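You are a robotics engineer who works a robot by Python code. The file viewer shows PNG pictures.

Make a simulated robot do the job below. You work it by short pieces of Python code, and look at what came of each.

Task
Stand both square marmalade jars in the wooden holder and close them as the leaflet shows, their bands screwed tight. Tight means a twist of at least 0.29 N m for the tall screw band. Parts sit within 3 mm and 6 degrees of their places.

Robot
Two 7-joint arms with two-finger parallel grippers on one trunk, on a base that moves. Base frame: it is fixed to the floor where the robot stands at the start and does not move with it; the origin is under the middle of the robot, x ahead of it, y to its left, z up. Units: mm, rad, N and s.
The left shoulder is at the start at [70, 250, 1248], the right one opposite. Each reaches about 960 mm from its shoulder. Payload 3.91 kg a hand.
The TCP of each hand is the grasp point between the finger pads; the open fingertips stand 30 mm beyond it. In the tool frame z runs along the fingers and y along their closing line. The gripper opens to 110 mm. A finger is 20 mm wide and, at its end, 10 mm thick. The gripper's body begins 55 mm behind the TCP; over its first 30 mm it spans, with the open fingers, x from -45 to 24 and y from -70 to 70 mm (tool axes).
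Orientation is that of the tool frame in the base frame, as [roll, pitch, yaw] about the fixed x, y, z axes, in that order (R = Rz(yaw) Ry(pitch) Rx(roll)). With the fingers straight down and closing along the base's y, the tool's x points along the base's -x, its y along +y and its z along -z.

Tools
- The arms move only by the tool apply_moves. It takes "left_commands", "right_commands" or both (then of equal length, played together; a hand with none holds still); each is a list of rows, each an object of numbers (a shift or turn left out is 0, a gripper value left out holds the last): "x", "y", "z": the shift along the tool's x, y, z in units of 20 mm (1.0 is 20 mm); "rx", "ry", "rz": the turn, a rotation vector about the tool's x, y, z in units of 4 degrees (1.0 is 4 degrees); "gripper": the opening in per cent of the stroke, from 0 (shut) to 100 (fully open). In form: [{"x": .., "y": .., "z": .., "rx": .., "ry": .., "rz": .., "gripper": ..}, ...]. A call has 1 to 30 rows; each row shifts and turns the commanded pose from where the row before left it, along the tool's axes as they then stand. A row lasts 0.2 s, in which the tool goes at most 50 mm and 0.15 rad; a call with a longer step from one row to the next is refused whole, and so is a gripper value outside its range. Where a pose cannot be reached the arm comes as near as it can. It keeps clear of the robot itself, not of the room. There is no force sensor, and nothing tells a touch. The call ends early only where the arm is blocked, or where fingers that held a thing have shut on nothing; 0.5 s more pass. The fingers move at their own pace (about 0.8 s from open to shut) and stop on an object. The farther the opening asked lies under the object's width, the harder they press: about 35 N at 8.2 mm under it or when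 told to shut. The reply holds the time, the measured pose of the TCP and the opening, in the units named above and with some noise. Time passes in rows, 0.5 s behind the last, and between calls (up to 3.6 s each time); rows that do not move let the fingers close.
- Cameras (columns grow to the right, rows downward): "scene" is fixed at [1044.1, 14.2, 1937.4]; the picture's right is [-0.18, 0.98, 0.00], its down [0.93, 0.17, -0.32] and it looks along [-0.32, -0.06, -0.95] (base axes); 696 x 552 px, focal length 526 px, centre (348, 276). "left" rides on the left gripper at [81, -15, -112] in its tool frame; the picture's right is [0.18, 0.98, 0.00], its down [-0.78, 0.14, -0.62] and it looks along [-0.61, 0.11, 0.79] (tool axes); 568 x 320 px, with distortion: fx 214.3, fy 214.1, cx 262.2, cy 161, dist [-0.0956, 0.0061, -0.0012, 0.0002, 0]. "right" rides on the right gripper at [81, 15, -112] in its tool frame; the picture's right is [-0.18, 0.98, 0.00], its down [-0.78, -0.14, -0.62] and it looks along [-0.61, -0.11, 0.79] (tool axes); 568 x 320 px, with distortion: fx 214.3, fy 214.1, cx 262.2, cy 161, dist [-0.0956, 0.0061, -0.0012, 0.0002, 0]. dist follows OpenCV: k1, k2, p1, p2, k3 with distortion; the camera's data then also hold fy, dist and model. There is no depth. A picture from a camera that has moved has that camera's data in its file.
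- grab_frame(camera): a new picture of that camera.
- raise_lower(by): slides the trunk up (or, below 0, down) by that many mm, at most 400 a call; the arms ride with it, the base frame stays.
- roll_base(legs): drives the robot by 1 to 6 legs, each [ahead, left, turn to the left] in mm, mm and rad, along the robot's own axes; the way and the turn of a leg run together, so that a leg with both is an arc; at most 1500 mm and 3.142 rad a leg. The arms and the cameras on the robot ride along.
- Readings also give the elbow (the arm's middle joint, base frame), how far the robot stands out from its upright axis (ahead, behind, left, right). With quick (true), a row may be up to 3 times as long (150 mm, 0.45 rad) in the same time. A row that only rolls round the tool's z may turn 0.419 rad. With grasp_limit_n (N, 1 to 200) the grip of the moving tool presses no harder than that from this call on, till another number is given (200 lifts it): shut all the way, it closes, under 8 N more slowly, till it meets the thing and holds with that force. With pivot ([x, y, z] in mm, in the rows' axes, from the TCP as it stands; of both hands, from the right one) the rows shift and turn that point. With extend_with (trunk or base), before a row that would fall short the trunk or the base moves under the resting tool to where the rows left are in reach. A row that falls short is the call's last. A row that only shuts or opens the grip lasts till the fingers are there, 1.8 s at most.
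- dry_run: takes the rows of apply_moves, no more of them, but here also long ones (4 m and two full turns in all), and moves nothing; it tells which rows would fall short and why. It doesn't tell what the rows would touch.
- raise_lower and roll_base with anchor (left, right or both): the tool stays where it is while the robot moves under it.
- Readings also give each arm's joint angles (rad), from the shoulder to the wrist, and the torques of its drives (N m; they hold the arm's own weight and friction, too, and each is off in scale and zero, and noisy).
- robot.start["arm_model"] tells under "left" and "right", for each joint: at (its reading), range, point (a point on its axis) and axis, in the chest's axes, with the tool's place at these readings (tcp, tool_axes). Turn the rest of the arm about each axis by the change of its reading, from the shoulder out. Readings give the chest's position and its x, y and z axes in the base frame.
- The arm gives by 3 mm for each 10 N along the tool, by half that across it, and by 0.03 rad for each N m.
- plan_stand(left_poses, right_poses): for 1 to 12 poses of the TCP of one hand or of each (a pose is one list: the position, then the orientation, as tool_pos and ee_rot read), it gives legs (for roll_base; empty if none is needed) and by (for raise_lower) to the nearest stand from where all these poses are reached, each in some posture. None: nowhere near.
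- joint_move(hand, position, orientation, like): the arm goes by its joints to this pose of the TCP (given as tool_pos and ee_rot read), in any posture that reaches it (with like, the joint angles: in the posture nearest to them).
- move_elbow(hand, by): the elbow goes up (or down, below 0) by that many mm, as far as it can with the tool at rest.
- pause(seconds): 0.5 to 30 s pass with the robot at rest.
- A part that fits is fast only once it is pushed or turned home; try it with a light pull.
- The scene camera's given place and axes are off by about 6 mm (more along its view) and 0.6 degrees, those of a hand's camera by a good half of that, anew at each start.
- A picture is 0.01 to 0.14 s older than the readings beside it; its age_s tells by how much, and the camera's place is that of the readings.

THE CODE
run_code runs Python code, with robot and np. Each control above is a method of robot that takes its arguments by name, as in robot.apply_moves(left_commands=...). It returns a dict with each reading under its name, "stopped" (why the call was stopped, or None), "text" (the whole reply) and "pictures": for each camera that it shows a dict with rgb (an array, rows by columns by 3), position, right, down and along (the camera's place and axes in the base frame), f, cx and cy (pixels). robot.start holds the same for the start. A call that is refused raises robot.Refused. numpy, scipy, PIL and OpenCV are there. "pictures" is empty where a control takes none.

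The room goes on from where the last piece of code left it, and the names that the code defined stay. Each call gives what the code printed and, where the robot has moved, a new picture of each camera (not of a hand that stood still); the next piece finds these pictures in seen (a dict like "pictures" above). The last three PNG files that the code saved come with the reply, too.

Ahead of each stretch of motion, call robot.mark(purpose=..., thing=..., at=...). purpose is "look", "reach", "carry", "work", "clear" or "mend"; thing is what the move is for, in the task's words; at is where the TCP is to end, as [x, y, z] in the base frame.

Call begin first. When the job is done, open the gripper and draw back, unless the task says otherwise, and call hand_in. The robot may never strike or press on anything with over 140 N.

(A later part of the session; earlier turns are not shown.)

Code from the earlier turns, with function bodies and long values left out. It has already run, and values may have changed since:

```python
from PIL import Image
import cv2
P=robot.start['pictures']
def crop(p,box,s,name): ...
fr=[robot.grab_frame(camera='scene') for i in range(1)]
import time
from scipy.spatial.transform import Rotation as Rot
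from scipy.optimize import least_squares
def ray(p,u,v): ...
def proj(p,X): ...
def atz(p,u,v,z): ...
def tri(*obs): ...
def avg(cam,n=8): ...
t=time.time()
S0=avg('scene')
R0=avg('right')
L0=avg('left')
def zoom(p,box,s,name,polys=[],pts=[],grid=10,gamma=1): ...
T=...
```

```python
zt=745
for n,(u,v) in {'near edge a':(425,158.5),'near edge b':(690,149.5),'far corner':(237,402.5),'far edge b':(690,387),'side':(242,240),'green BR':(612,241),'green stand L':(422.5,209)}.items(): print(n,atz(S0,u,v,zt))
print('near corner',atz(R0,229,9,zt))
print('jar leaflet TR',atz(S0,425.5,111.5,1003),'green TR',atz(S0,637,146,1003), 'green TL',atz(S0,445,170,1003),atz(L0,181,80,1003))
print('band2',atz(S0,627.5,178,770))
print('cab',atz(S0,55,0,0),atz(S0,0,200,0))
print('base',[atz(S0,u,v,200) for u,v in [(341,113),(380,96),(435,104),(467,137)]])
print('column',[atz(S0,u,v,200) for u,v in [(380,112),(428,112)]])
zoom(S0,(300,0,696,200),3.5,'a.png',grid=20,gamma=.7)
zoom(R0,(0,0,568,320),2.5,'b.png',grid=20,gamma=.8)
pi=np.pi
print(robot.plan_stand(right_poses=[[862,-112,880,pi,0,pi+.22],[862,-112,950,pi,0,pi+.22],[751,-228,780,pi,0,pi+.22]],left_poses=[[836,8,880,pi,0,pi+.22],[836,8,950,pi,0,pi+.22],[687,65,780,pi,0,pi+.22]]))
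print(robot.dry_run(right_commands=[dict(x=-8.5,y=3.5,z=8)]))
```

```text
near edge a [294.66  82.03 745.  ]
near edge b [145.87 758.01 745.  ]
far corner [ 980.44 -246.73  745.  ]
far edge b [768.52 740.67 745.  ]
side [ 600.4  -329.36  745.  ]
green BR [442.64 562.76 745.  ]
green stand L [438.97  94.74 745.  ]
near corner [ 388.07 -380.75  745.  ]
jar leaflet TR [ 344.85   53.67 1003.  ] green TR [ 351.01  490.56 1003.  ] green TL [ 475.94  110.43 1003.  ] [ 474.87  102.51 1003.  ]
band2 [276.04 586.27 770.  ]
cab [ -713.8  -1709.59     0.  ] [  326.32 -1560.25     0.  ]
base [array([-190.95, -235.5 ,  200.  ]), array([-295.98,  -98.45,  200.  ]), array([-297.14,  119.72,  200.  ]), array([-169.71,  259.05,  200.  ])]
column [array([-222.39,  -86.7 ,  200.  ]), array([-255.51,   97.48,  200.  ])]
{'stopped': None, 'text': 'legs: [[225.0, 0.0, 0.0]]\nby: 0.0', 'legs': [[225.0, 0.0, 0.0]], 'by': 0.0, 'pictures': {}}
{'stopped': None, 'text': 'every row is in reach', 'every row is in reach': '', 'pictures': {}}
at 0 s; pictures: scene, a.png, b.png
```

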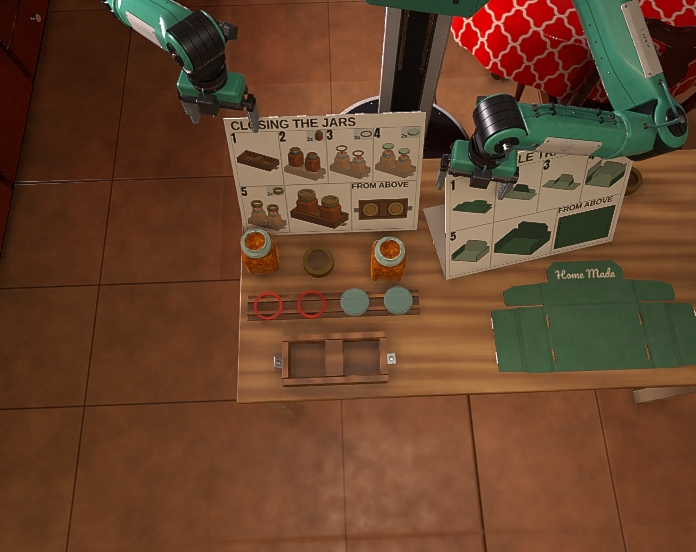

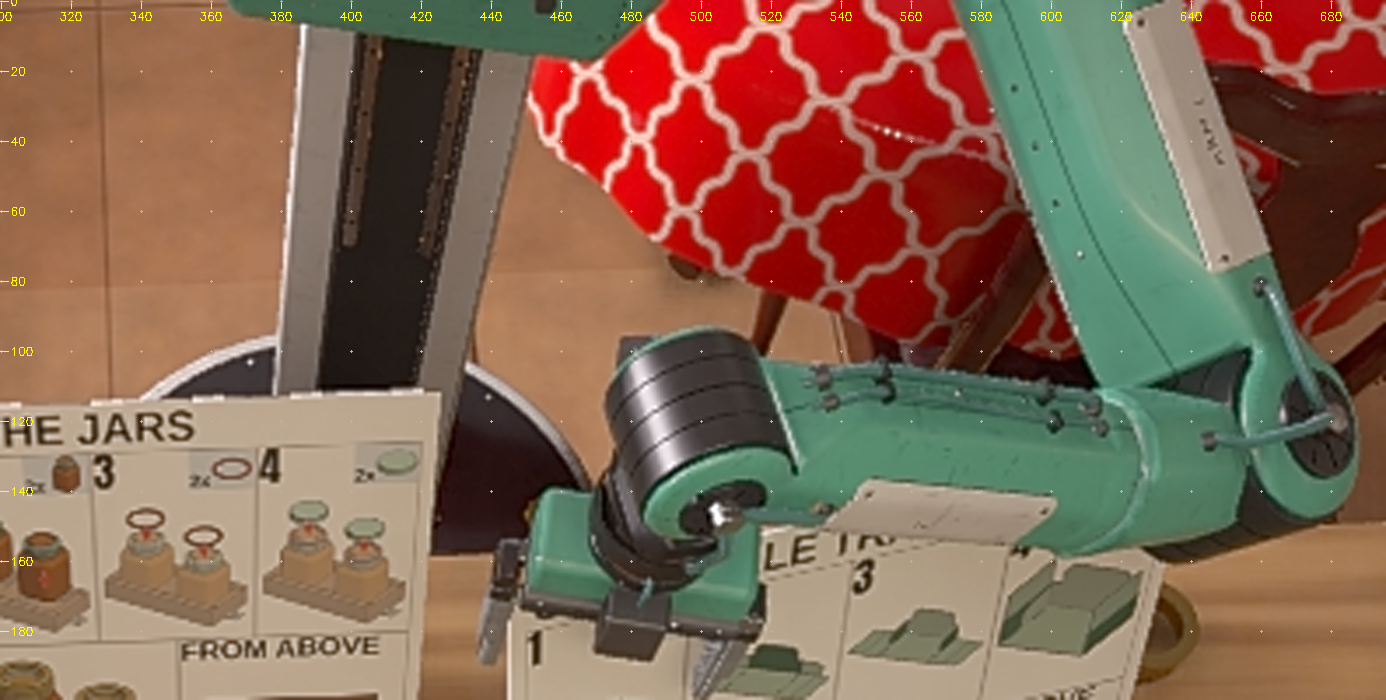

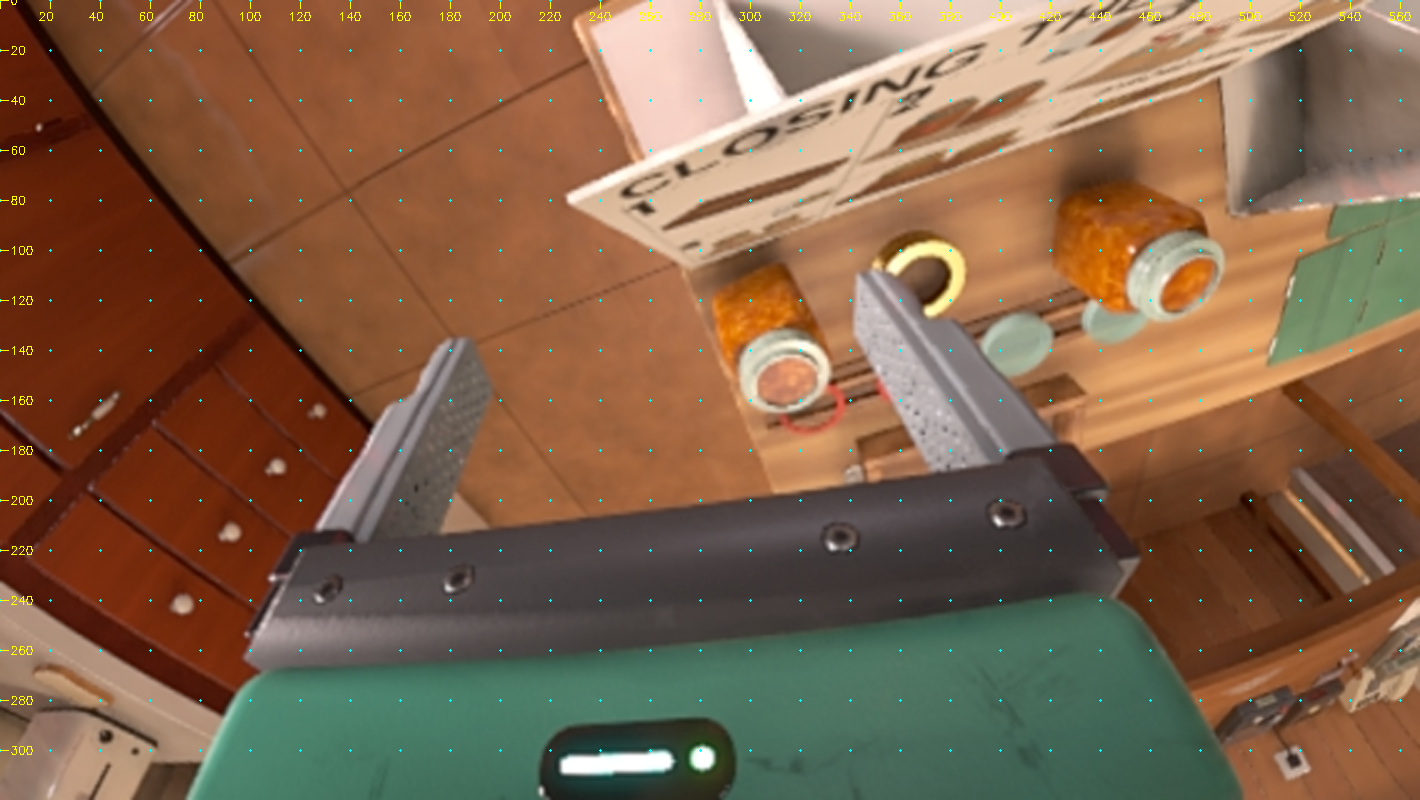

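```python
AM=robot.start['arm_model']
TH=0.217
Ut=np.array([np.cos(TH),np.sin(TH),0]);Vt=np.array([-np.sin(TH),np.cos(TH),0]);Z=np.array([0,0,1.])
uv=lambda X:np.array([X@Ut,X@Vt,X[2]])
def fk(h,q,cp,ca=np.eye(3)):
    m=AM[h];R=np.eye(3);t=np.zeros(3);pts=[]
    for i in range(7):
        p=np.array(m['point'][i]);a=np.array(m['axis'][i]);a=a/np.linalg.norm(a)
        pts.append(R@p+t)
        Ri=Rot.from_rotvec(a*(q[i]-m['at'][i])).as_matrix()
        t=R@(p-Ri@p)+t;R=R@Ri
    C=np.array(ca).T
    return C@(R@np.array(m['tcp'])+t)+cp, C@R@np.array(m['tool_axes']).T, np.array(pts)@C.T+cp
def Rdown(yaw): return Rot.from_euler('xyz',[pi,0,pi+yaw]).as_matrix()
st=robot.start
for h in ['left','right']:
    print(fk(h,st[h+'_joint angles'],np.array(st['chest position']),st['chest axes'])[0],st[h+'_tool_pos'])
def swivel(h,pts):
    s,e,w=pts[1],pts[3],pts[5];n=(w-s)/np.linalg.norm(w-s)
    side=np.cross(Z,n);side/=np.linalg.norm(side);up=np.cross(n,side)
    if h=='right':side=-side
    return np.arctan2((e-s)@up,(e-s)@side)
def ik(h,X,R,cp,sw,q0):
    lo,hi=np.array(AM[h]['range']).T
    def f(q):
        p,Rr,pts=fk(h,q,cp)
        return np.r_[p-X,300*Rot.from_matrix(Rr@R.T).as_rotvec(),30*(swivel(h,pts)-sw)]
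    r=least_squares(f,np.clip(q0,lo+.01,hi-.01),bounds=(lo,hi));return r.x,np.linalg.norm(r.fun[:6])
def quad(a,b,c,d,n=25):
    a,b,c,d=map(np.array,(a,b,c,d));s=np.linspace(0,1,n)
    return np.array([(a*(1-i)+b*i)*(1-j)+(d*(1-i)+c*i)*j for i in s for j in s])
OB=np.r_[quad([439,-360,1005],[345,54,1005],[494,84,745],[586,-328,745]),quad([475,106,1005],[309,496,1005],[443,563,745],[608,173,745])]
def segd(a,b,P=OB):
    t=np.clip((P-a)@(b-a)/((b-a)@(b-a)),0,1);return np.linalg.norm(P-a-t[:,None]*(b-a),axis=1).min()
def clear(pts): return min(segd(pts[1],pts[3]),segd(pts[3],pts[5]))
for h in ['left','right']:
    pts=fk(h,st[h+'_joint angles'],np.array(st['chest position']))[2];print(h,swivel(h,pts),clear(pts))
print('far leg',[uv(atz(S0,u,v,0)) for u,v in[(285,416),(296,410)]])
for zs in [1330,1390]:
  cp=np.array([205,0,zs])
  for h,n,X,yaw in [('right','jar1',[640,-267,830],.4),('right','jar2',[600,25,830],.2),('right','h1',[862,-112,835],.22),('right','h2',[836,8,835],.22),('right','ring1',[751,-228,780],.22),('right','lid2',[687,65,785],.22),('right','band1',[621,-133,780],.22),('left','h2',[836,8,870],.22),('left','band2',[276,586,780],-1.2)]:
    out=[]
    for sw in [-.8,-.4,0,.3]:
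        q,e=ik(h,np.array(X),Rdown(yaw),cp,sw,st[h+'_joint angles']);out.append((round(e),round(clear(fk(h,q,cp)[2]))))
        if sw==0:qq=q
    print(zs,h,n,out,qq)
zoom(S0,(225,380,345,440),8,'a.png',gamma=.7)
```

```text
[ 502.67  161.96 1032.85] [505.5, 162.4, 1031.8]
[ 468.41 -335.24 1079.56] [470.9, -335.5, 1078.2]
left -0.502298513479908 86.78642365482962
right -0.40106658518301075 233.64222468430046
far leg [array([ 884.16, -430.28,    0.  ]), array([ 864.88, -390.93,    0.  ])]
1330 right jar1 [(0, 26), (0, 91), (0, 148), (0, 181)] [ 0.83  0.93 -1.52  1.89 -2.19  1.21 -2.48]
1330 right jar2 [(0, 41), (0, 138), (0, 148), (0, 148)] [ 1.15  0.21 -1.96  1.73 -2.09  1.2  -1.64]
1330 right h1 [(0, 121), (0, 171), (0, 229), (0, 266)] [ 1.14  0.32 -1.68  1.09 -1.84  1.18 -2.51]
1330 right h2 [(0, 144), (0, 190), (0, 239), (0, 270)] [ 1.16  0.1  -1.76  1.02 -1.81  1.18 -2.36]
1330 right ring1 [(0, 38), (0, 114), (0, 186), (0, 230)] [ 0.94  0.66 -1.6   1.46 -2.05  1.12 -2.44]
1330 right lid2 [(0, 80), (0, 150), (0, 188), (0, 188)] [ 1.09  0.07 -1.92  1.33 -1.98  1.12 -1.93]
1330 right band1 [(0, 4), (0, 77), (0, 155), (0, 180)] [ 0.97  0.59 -1.84  1.78 -2.24  1.14 -1.96]
1330 left h2 [(0, 146), (0, 204), (0, 255), (0, 285)] [ 1.21  0.16 -1.73  1.13  1.33 -1.23  1.26]
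1330 left band2 [(17, 95), (13, 95), (10, 95), (8, 95)] [ 1.16  1.74 -2.57  1.88  0.66 -0.3  -0.41]
1390 right jar1 [(0, 36), (0, 98), (0, 153), (0, 184)] [ 0.74  0.87 -1.52  1.75 -2.24  1.13 -2.51]
1390 right jar2 [(0, 60), (0, 148), (0, 148), (0, 148)] [ 1.06  0.18 -2.01  1.6  -2.14  1.12 -1.68]
1390 right h1 [(0, 159), (0, 205), (0, 259), (0, 295)] [ 1.07  0.24 -1.69  0.91 -1.84  1.09 -2.59]
1390 right h2 [(0, 182), (0, 225), (0, 270), (0, 300)] [ 1.08  0.02 -1.78  0.83 -1.81  1.09 -2.44]
1390 right ring1 [(0, 48), (0, 122), (0, 191), (0, 234)] [ 0.87  0.58 -1.61  1.29 -2.07  1.03 -2.5 ]
1390 right lid2 [(0, 105), (0, 176), (0, 188), (0, 188)] [ 1.01  0.02 -1.96  1.16 -2.    1.03 -1.99]
1390 right band1 [(0, 18), (0, 87), (0, 162), (0, 180)] [ 0.89  0.54 -1.85  1.62 -2.28  1.05 -2.  ]
1390 left h2 [(0, 173), (0, 232), (0, 284), (0, 309)] [ 1.13  0.11 -1.76  0.98  1.31 -1.15  1.19]
1390 left band2 [(0, 80), (0, 91), (0, 96), (0, 96)] [-0.93  0.46  0.51  1.7   0.8  -1.06 -1.65]
at 0 s; pictures: a.png
```

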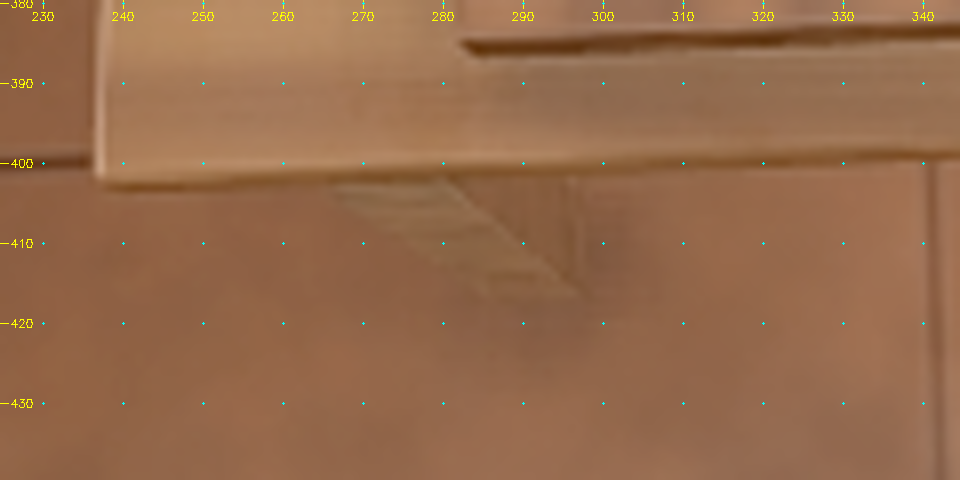

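```python
robot.mark(purpose='reach',thing='square marmalade jar',at=[671,-322,1208])
r=robot.raise_lower(by=130);print(r['text'])
R1=avg('right',5);L1=avg('left',5);st1=r
r=robot.roll_base(legs=[[200,12,0]]);print(r['text'])
R2=avg('right',5);L2=avg('left',5);S2=avg('scene');st2=r;st=r
```

```text
time_s: 2.1
left_tool_pos: [507.4, 161.7, 1160.2]
left_ee_rot: [3.139, -0.002, 3.141]
left_gripper_width: 109.8
left_joint angles: [1.012, 0.634, -0.96, 2.028, 1.258, -1.977, 1.19]
left_joint torques: [15.92, 2.18, 5.75, 1.94, 0.27, -0.19, 0.04]
left_elbow: [358.8, 473.7, 1211.7]
right_tool_pos: [471.0, -335.0, 1207.3]
right_ee_rot: [3.14, -0.003, -3.14]
right_gripper_width: 110.0
right_joint angles: [0.895, 1.066, -0.695, 2.138, -1.702, 1.953, -2.234]
right_joint torques: [10.73, 11.87, 8.46, 1.26, 0.05, 0.44, 0.08]
right_elbow: [239.1, -592.8, 1264.4]
trunk travel left (down, up): [-813.0, 127.0]
robot x, y, heading: [1.1, 1.3, -0.001]
stands out: [559.0, 290.0, 556.0, 680.0]
chest position: [5.4, -1.0, 1379.3]
chest axes: [[1.0, 0.0, -0.0037], [0.0, 1.0, 0.0006], [0.0037, -0.0006, 1.0]]
time_s: 4.5
left_tool_pos: [705.6, 174.0, 1162.0]
left_ee_rot: [3.139, -0.002, 3.141]
left_gripper_width: 109.8
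left_joint angles: [1.012, 0.634, -0.958, 2.032, 1.258, -1.977, 1.194]
left_joint torques: [14.88, 2.39, 5.17, 1.13, 0.15, -0.11, 0.09]
left_elbow: [559.1, 484.5, 1211.5]
right_tool_pos: [670.6, -324.2, 1207.4]
right_ee_rot: [3.14, -0.001, -3.14]
right_gripper_width: 110.0
right_joint angles: [0.897, 1.066, -0.693, 2.14, -1.7, 1.953, -2.232]
right_joint torques: [10.65, 13.21, 7.56, 1.15, -0.12, 0.21, 0.0]
right_elbow: [440.0, -582.1, 1261.4]
trunk travel left (down, up): [-814.0, 126.0]
robot x, y, heading: [199.7, 10.5, -0.003]
stands out: [557.0, 290.0, 556.0, 681.0]
chest position: [204.6, 9.1, 1378.2]
chest axes: [[1.0, -0.0001, -0.0031], [0.0001, 1.0, 0.0007], [0.0031, -0.0007, 1.0]]
at 5 s; pictures: scene, right, left
```

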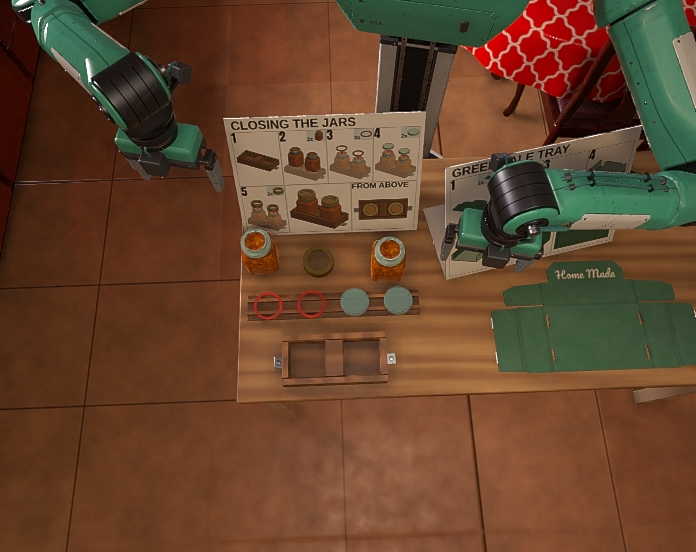

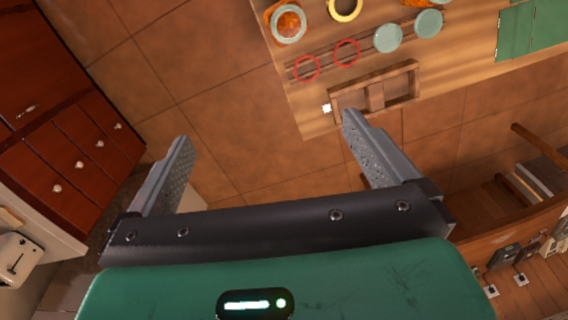

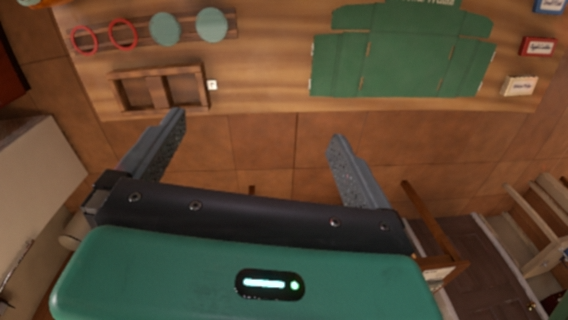

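```python
zoom(R2,(250,0,460,150),7,'a.png')
zoom(L2,(50,0,260,130),7,'b.png',gamma=.8)
zoom(R1,(240,20,470,170),6.5,'c.png')
```

```text
at 5 s; pictures: a.png, b.png, c.png
```

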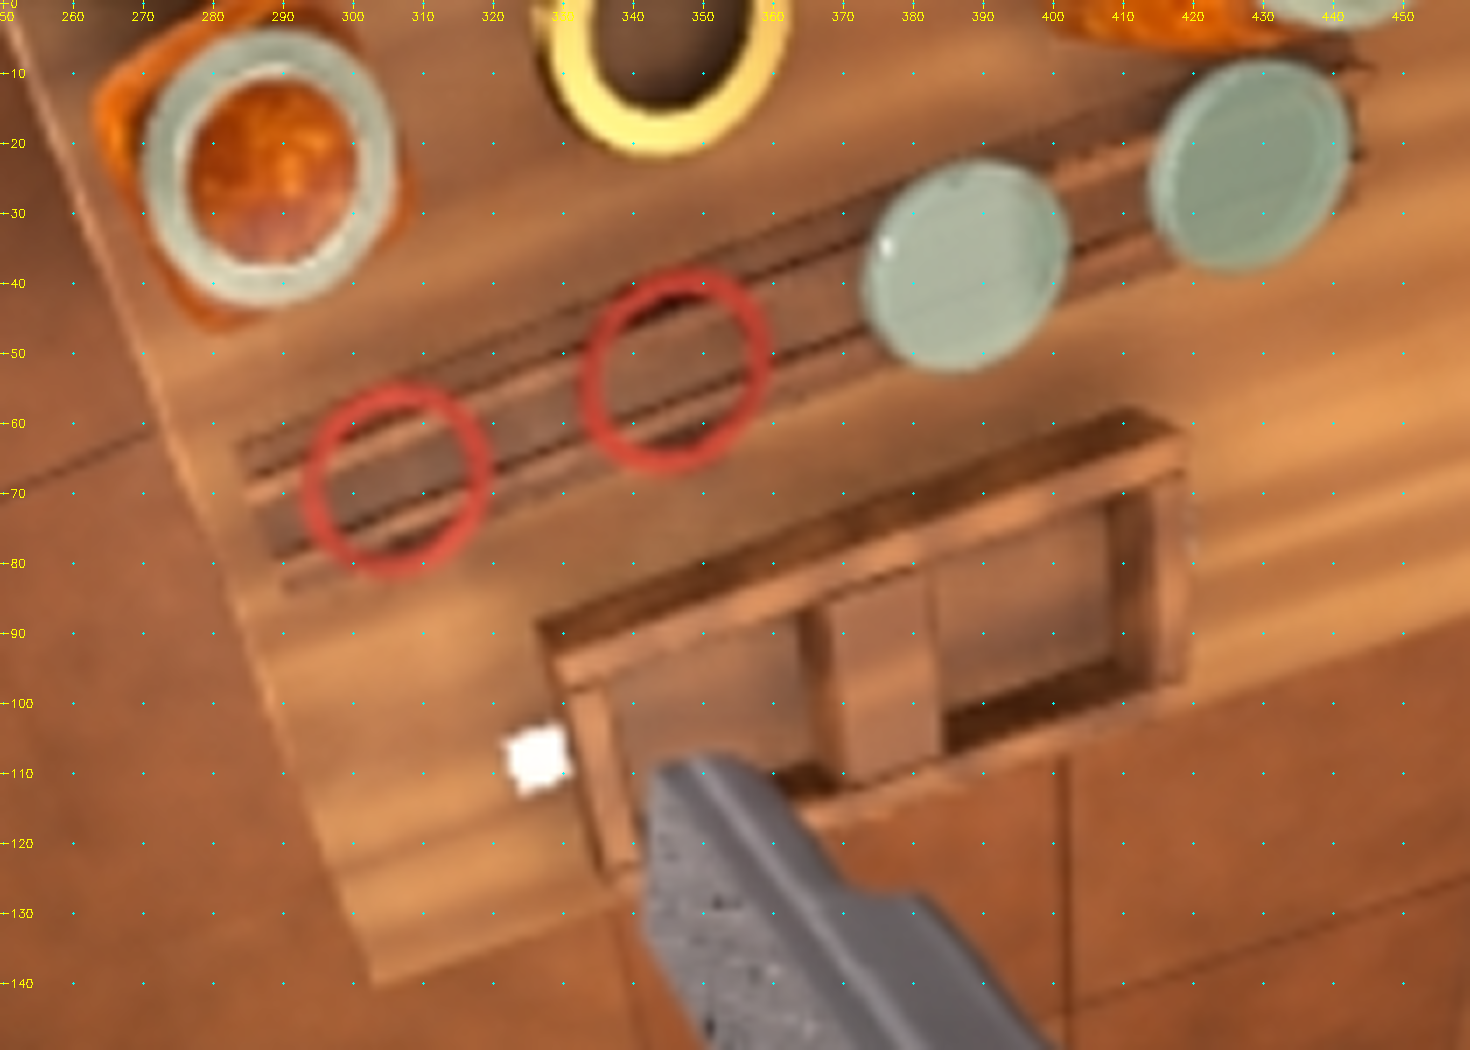

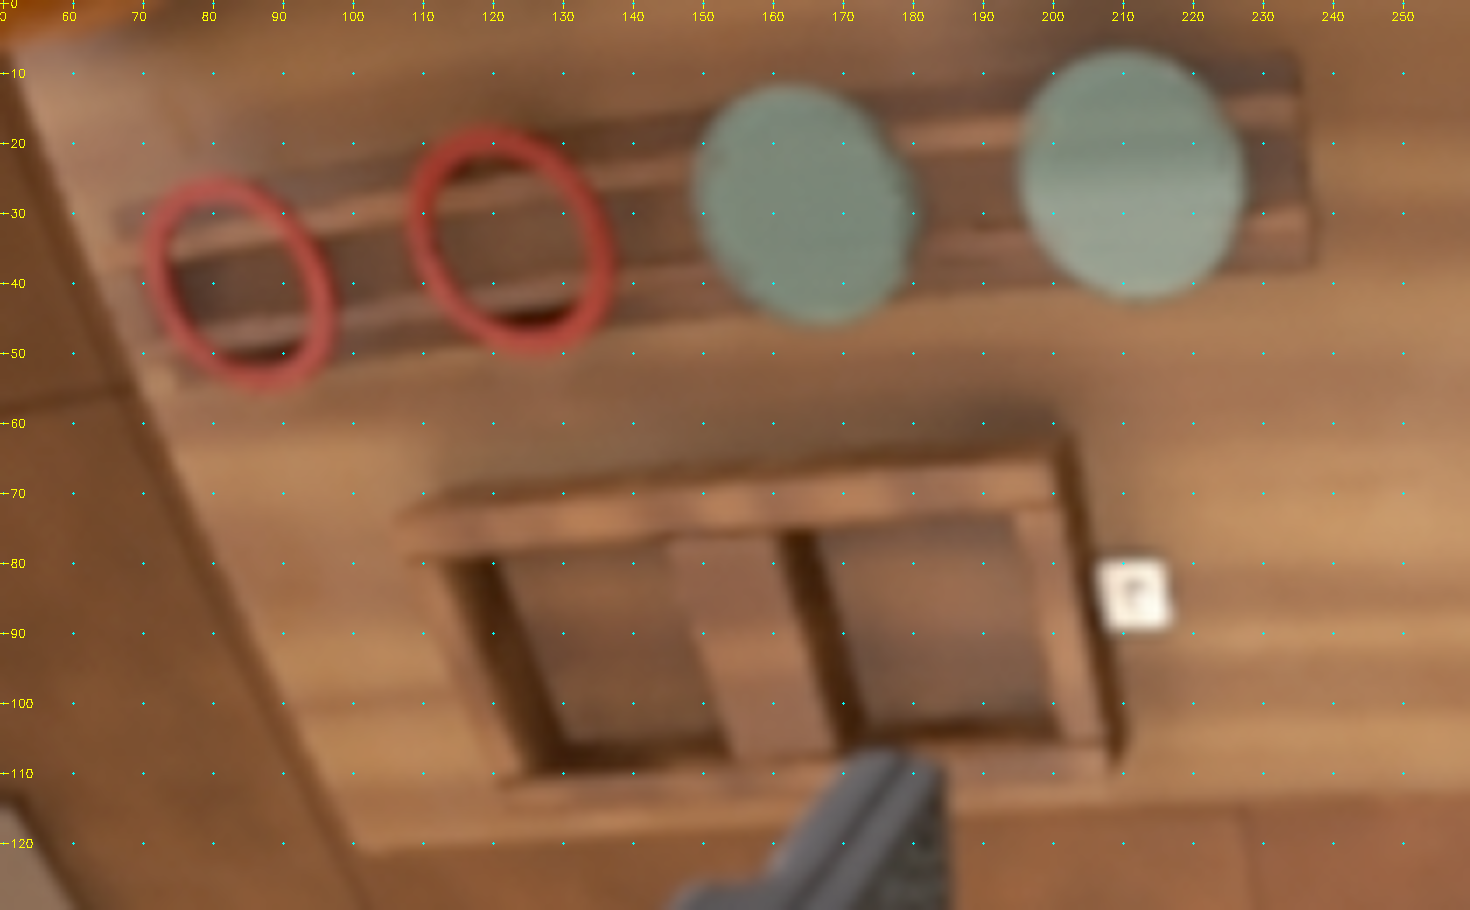

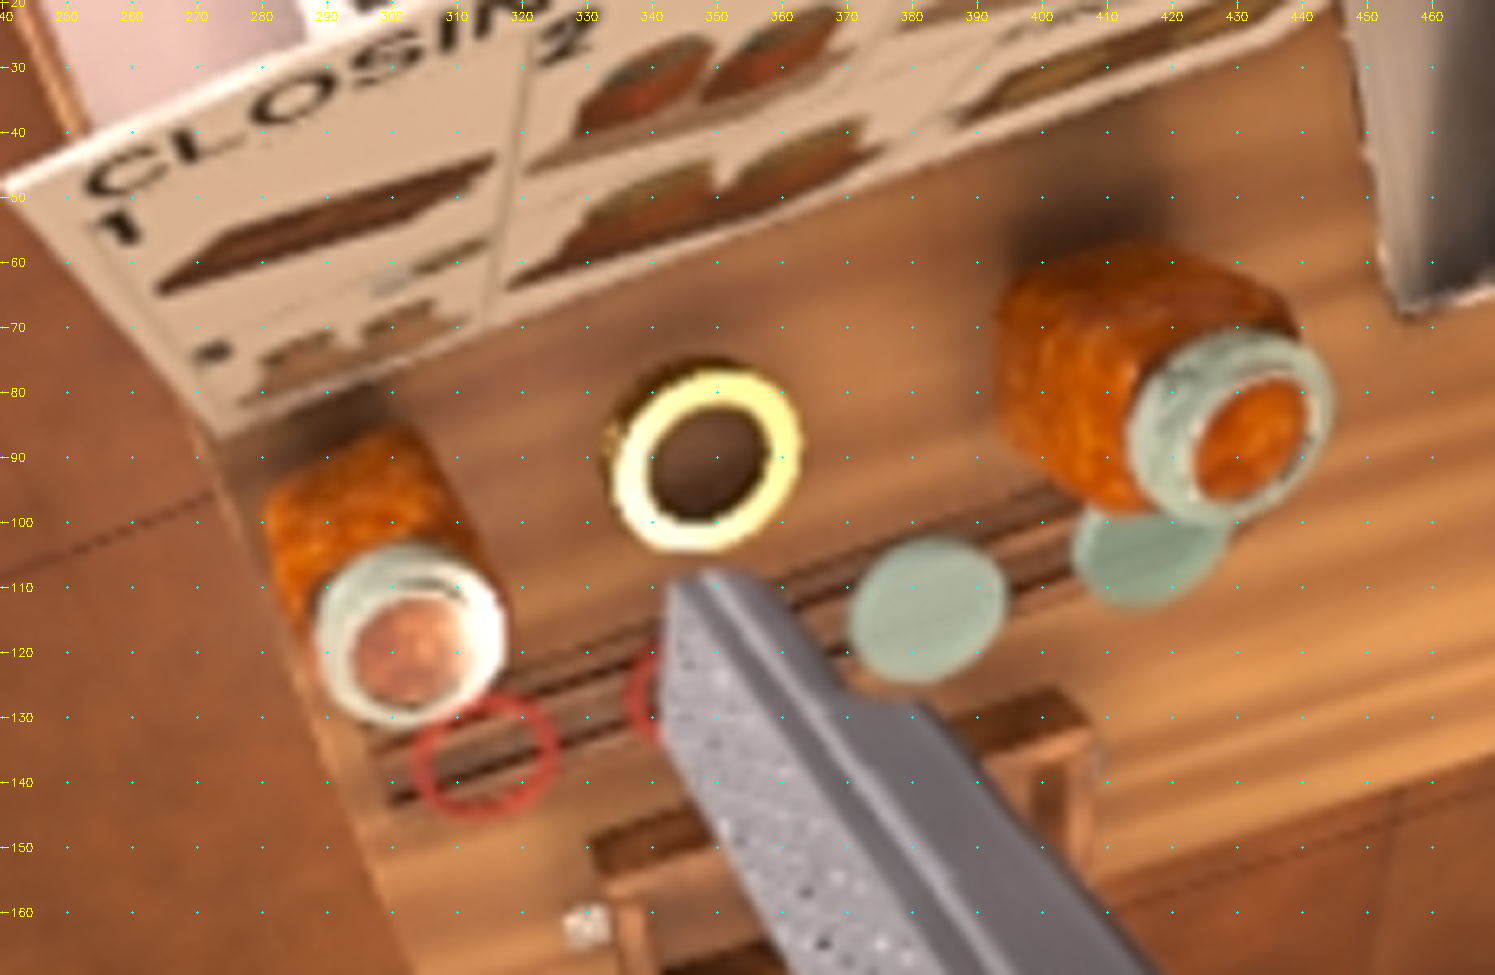

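```python
from scipy.ndimage import map_coordinates, gaussian_filter1d
PAR={};PRI={};VW={};OBS={}
def par(n,v,s=100.):
    v=np.atleast_1d(np.array(v,float));PAR[n]=v.copy();PRI[n]=(v.copy(),np.ones(len(v))*s)
par('m_scene',np.zeros(6),[5,5,9,.008,.008,.008])
for c in['left','right']:par('m_'+c,np.zeros(6),[3,3,4,.005,.005,.005])
def toolpose(r,h): return np.array(r[h+'_tool_pos'],float),Rot.from_euler('xyz',r[h+'_ee_rot']).as_matrix()
def view(n,p,cam,r=None):
    VW[n]=dict(p=p,cam=cam)
    if cam!='scene':
        VW[n]['tool']=toolpose(r,cam);par('v_'+n,np.zeros(6),[.7,.7,.7,.0012,.0012,.0012])
def rv(w): return cv2.Rodrigues(np.array(w,float))[0]
def cam(n,Q=PAR):
    v=VW[n];p=dict(v['p']);C=np.c_[p['right'],p['down'],p['along']];m=Q['m_'+v['cam']]
    pos=p['position']+C@m[:3];C=C@rv(m[3:])
    if 'tool' in v:
        e=Q['v_'+n];E=rv(e[3:]);t=v['tool'][0];pos=t+e[:3]+E@(pos-t);C=E@C
    p['position']=pos;p['right'],p['down'],p['along']=C.T;return p
def tool(n,Q=PAR):
    t,R=VW[n]['tool'];e=Q['v_'+n];return t+e[:3],rv(e[3:])@R
class Tr(dict):
    def __init__(s,d): super().__init__(d);s.used=set()
    def __getitem__(s,k): s.used.add(k);return super().__getitem__(k)
def pobs(key,vn,fn,px,sig=.6):
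    px=np.array(px,float);OBS[key,vn]=lambda Q:((proj(cam(vn,Q),fn(Q))-px)/sig).ravel()
def solve(it=6,only=None):
    global COV
    names=[n for n in PAR if only is None or n in only];off={};k=0
    for n in names: off[n]=k;k+=len(PAR[n])
    for _ in range(it):
        H=np.zeros((k,k));g=np.zeros(k)
        for n in names:
            i=np.arange(len(PAR[n]))+off[n];H[i,i]+=1/PRI[n][1]**2;g[i]+=(PAR[n]-PRI[n][0])/PRI[n][1]**2
        for key,f in OBS.items():
            Q=Tr(PAR);r0=f(Q);J=[];idx=[]
            for n in list(Q.used):
                if n not in off: continue
                for j in range(len(PAR[n])):
                    Q2=dict(PAR);Q2[n]=PAR[n].copy();Q2[n][j]+=1e-5;J.append((f(Q2)-r0)/1e-5);idx.append(off[n]+j)
            if not idx: continue
            J=np.array(J).T;w=1/(1+(r0/getattr(f,'c',2))**2)
            H[np.ix_(idx,idx)]+=J.T@(J*w[:,None]);g[idx]+=J.T@(w*r0)
        d=-np.linalg.solve(H,g)
        for n in names: PAR[n]=PAR[n]+d[off[n]:off[n]+len(PAR[n])]
    sd=np.sqrt(np.diag(np.linalg.inv(H)));COV={n:sd[off[n]:off[n]+len(PAR[n])] for n in names}
def show(*ns):
    for n in ns:
        s=np.r_[1,1,1,1e3,1e3,1e3] if n[:2] in('m_','v_') else 1
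        print(n,PAR[n]*s,'+-',COV.get(n,0)*s)
view('S0',S0,'scene')
for n,p,r_ in[('0',(R0,L0),robot.start),('1',(R1,L1),st1),('2',(R2,L2),st2)]:
    view('R'+n,p[0],'right',r_);view('L'+n,p[1],'left',r_)
def pt(name,obs,sig=.6):
    if name not in PAR: par(name,tri(*[(cam(v),a,b) for v,a,b in obs])[0])
    for v,a,b in obs: pobs(name,v,lambda Q:Q[name],[a,b],sig)
PT={'gBL':[('S0',446,279),('R0',493,86),('L0',256,112.5),('R1',456,68.5)],
'jBR':[('S0',416.5,229.3),('L0',215.5,41.5)],
'jTL':[('S0',222.8,118.5),('R0',226.5,79.5)],
'p_r1':[('S0',267.7,305.3),('R0',324.5,162.5),('L0',76,144.5),('R1',314.3,136),('R2',306.3,68),('L2',84,40)],
'p_r2':[('S0',311.2,303.8),('L0',113.5,142.5),('R2',346,52.5),('L2',122.7,33.8)],
'p_l1':[('S0',354.3,301.5),('R0',406.5,137.3),('R1',382.4,113.5),('R2',387.6,37.5),('L2',164.8,28.8)],
'p_l2':[('S0',397.8,299.8),('R2',428.2,22.9),('L2',211.3,24.3)],
'p_b1':[('S0',317.8,259.7),('R0',369,111),('L0',97.5,99.5),('R1',348.5,90.5)],
'p_j1':[('S0',254.8,241),('R0',314.5,152),('R1',303,120),('R2',288.4,24)],
'p_j2':[('S0',389.7,248.8),('R0',475,114),('R1',432,87.3)],
'sL':[('S0',278,362.3),('R0',341,189.5),('R1',330,162),('R2',326.4,108)],
'sR':[('S0',391,358),('L0',204,180),('L2',211.6,84.5)],
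'rk':[('S0',419.5,314),('L0',226.5,146),('L2',237.5,37.5)],
'tc':[('S0',236.5,402.2),('R2',303,140.5),('L2',101,121.5)],
}
for k,o in PT.items(): pt(k,o)
solve()
show('m_scene','m_left','m_right',*PT)
print({k:np.round(f(PAR)*.6,1).tolist() for k,f in OBS.items()})
```

```text
m_scene [-0.99 -2.29  6.69  8.28 -0.26 -3.5 ] +- [4.35 4.44 4.66 4.16 3.91 3.65]
m_left [ 0.68  1.21 -3.39 -1.99 -0.68 -3.34] +- [2.51 2.5  3.05 4.08 4.   3.23]
m_right [ 0.17 -0.17  4.11 -3.28  1.08  0.86] +- [2.46 2.48 2.98 3.83 3.67 3.26]
gBL [604.11 168.24 759.64] +- [3.02 2.88 3.9 ]
jBR [490.26  82.14 760.7 ] +- [2.92 2.77 4.72]
jTL [ 437.24 -358.37 1019.03] +- [2.7  2.53 3.79]
p_r1 [ 745.09 -227.66  769.68] +- [3.09 2.81 3.65]
p_r2 [ 722.98 -130.52  769.33] +- [3.03 2.8  3.7 ]
p_l1 [701.26 -33.46 774.4 ] +- [2.98 2.75 3.62]
p_l2 [678.88  63.76 773.96] +- [2.99 2.81 4.19]
p_b1 [ 617.53 -135.    777.45] +- [2.93 2.71 3.49]
p_j1 [ 632.75 -268.9   869.63] +- [2.85 2.6  3.38]
p_j2 [598.83  23.83 870.38] +- [2.83 2.72 3.38]
sL [ 866.56 -176.89  757.66] +- [3.35 2.96 4.04]
sR [811.47  69.3  755.64] +- [3.24 2.94 4.02]
rk [697.91 118.28 754.43] +- [3.08 2.86 4.01]
tc [ 967.9  -247.94  752.39] +- [3.59 3.24 4.59]
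{('gBL', 'S0'): [0.0, 0.1], ('gBL', 'R0'): [0.2, -0.0], ('gBL', 'L0'): [-0.0, -0.3], ('gBL', 'R1'): [-0.2, 0.3], ('jBR', 'S0'): [0.0, 0.0], ('jBR', 'L0'): [-0.0, -0.0], ('jTL', 'S0'): [-0.1, -0.0], ('jTL', 'R0'): [0.0, -0.0], ('p_r1', 'S0'): [0.1, 0.1], ('p_r1', 'R0'): [-0.1, -0.4], ('p_r1', 'L0'): [-0.1, 0.4], ('p_r1', 'R1'): [0.2, -0.3], ('p_r1', 'R2'): [-0.2, 0.1], ('p_r1', 'L2'): [-0.1, 0.1], ('p_r2', 'S0'): [0.0, -0.2], ('p_r2', 'L0'): [0.1, 0.2], ('p_r2', 'R2'): [-0.2, -0.1], ('p_r2', 'L2'): [0.0, 0.0], ('p_l1', 'S0'): [0.2, -0.1], ('p_l1', 'R0'): [-0.1, 0.0], ('p_l1', 'R1'): [0.2, -0.1], ('p_l1', 'R2'): [-0.1, -0.0], ('p_l1', 'L2'): [-0.1, 0.2], ('p_l2', 'S0'): [0.1, -0.2], ('p_l2', 'R2'): [-0.1, 0.0], ('p_l2', 'L2'): [0.0, 0.1], ('p_b1', 'S0'): [0.4, 0.2], ('p_b1', 'R0'): [-0.3, 0.5], ('p_b1', 'L0'): [-0.2, -0.4], ('p_b1', 'R1'): [0.3, -0.0], ('p_j1', 'S0'): [-0.1, -0.1], ('p_j1', 'R0'): [-0.2, -0.1], ('p_j1', 'R1'): [0.4, -0.1], ('p_j1', 'R2'): [0.1, 0.2], ('p_j2', 'S0'): [-0.4, 0.2], ('p_j2', 'R0'): [0.1, -0.4], ('p_j2', 'R1'): [0.3, 0.3], ('sL', 'S0'): [0.2, -0.0], ('sL', 'R0'): [-0.1, -0.1], ('sL', 'R1'): [0.1, 0.3], ('sL', 'R2'): [-0.2, -0.0], ('sR', 'S0'): [-0.2, 0.1], ('sR', 'L0'): [-0.1, 0.3], ('sR', 'L2'): [0.3, -0.3], ('rk', 'S0'): [-0.2, -0.1], ('rk', 'L0'): [0.3, 0.0], ('rk', 'L2'): [-0.1, 0.1], ('tc', 'S0'): [0.0, 0.1], ('tc', 'R2'): [0.1, 0.2], ('tc', 'L2'): [-0.1, -0.3]}
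at 5 s; pictures: none, as the robot has not moved
```

```python
def tw(n,X,Q=PAR):
    t,R=tool(n,Q);return np.atleast_2d(X)@R.T+t
def fingers(n,w):
    return [tw(n,[[10,s*w/2,-55],[10,s*w/2,30],[-10,s*w/2,30],[-10,s*w/2,-55]]) for s in(-1,1)]+[tw(n,[[10,s*w/2,30],[10,s*(w/2+10),30]]) for s in(-1,1)]+[tw(n,[[24,y,-55] for y in list(range(-70,71,10))+list(range(70,-71,-10))])]
zoom(cam('R2'),(90,120,230,280),7,'a.png',fingers('R2',110))
zoom(cam('R2'),(320,90,470,250),7,'b.png',fingers('R2',110))
zoom(cam('L2'),(70,90,430,260),4,'c.png',fingers('L2',110),gamma=.7)
for n in['R2','L2']:
    t,R=VW[n]['tool'];p=VW[n]['p'];print((p['position']-t)@R,np.round(p['along']@R,4).tolist())
```

```text
[  82.49   14.21 -112.  ] [-0.6037, -0.1098, 0.7896]
[  82.31  -14.56 -110.97] [-0.6067, 0.1097, 0.7874]
at 5 s; pictures: a.png, b.png, c.png
```

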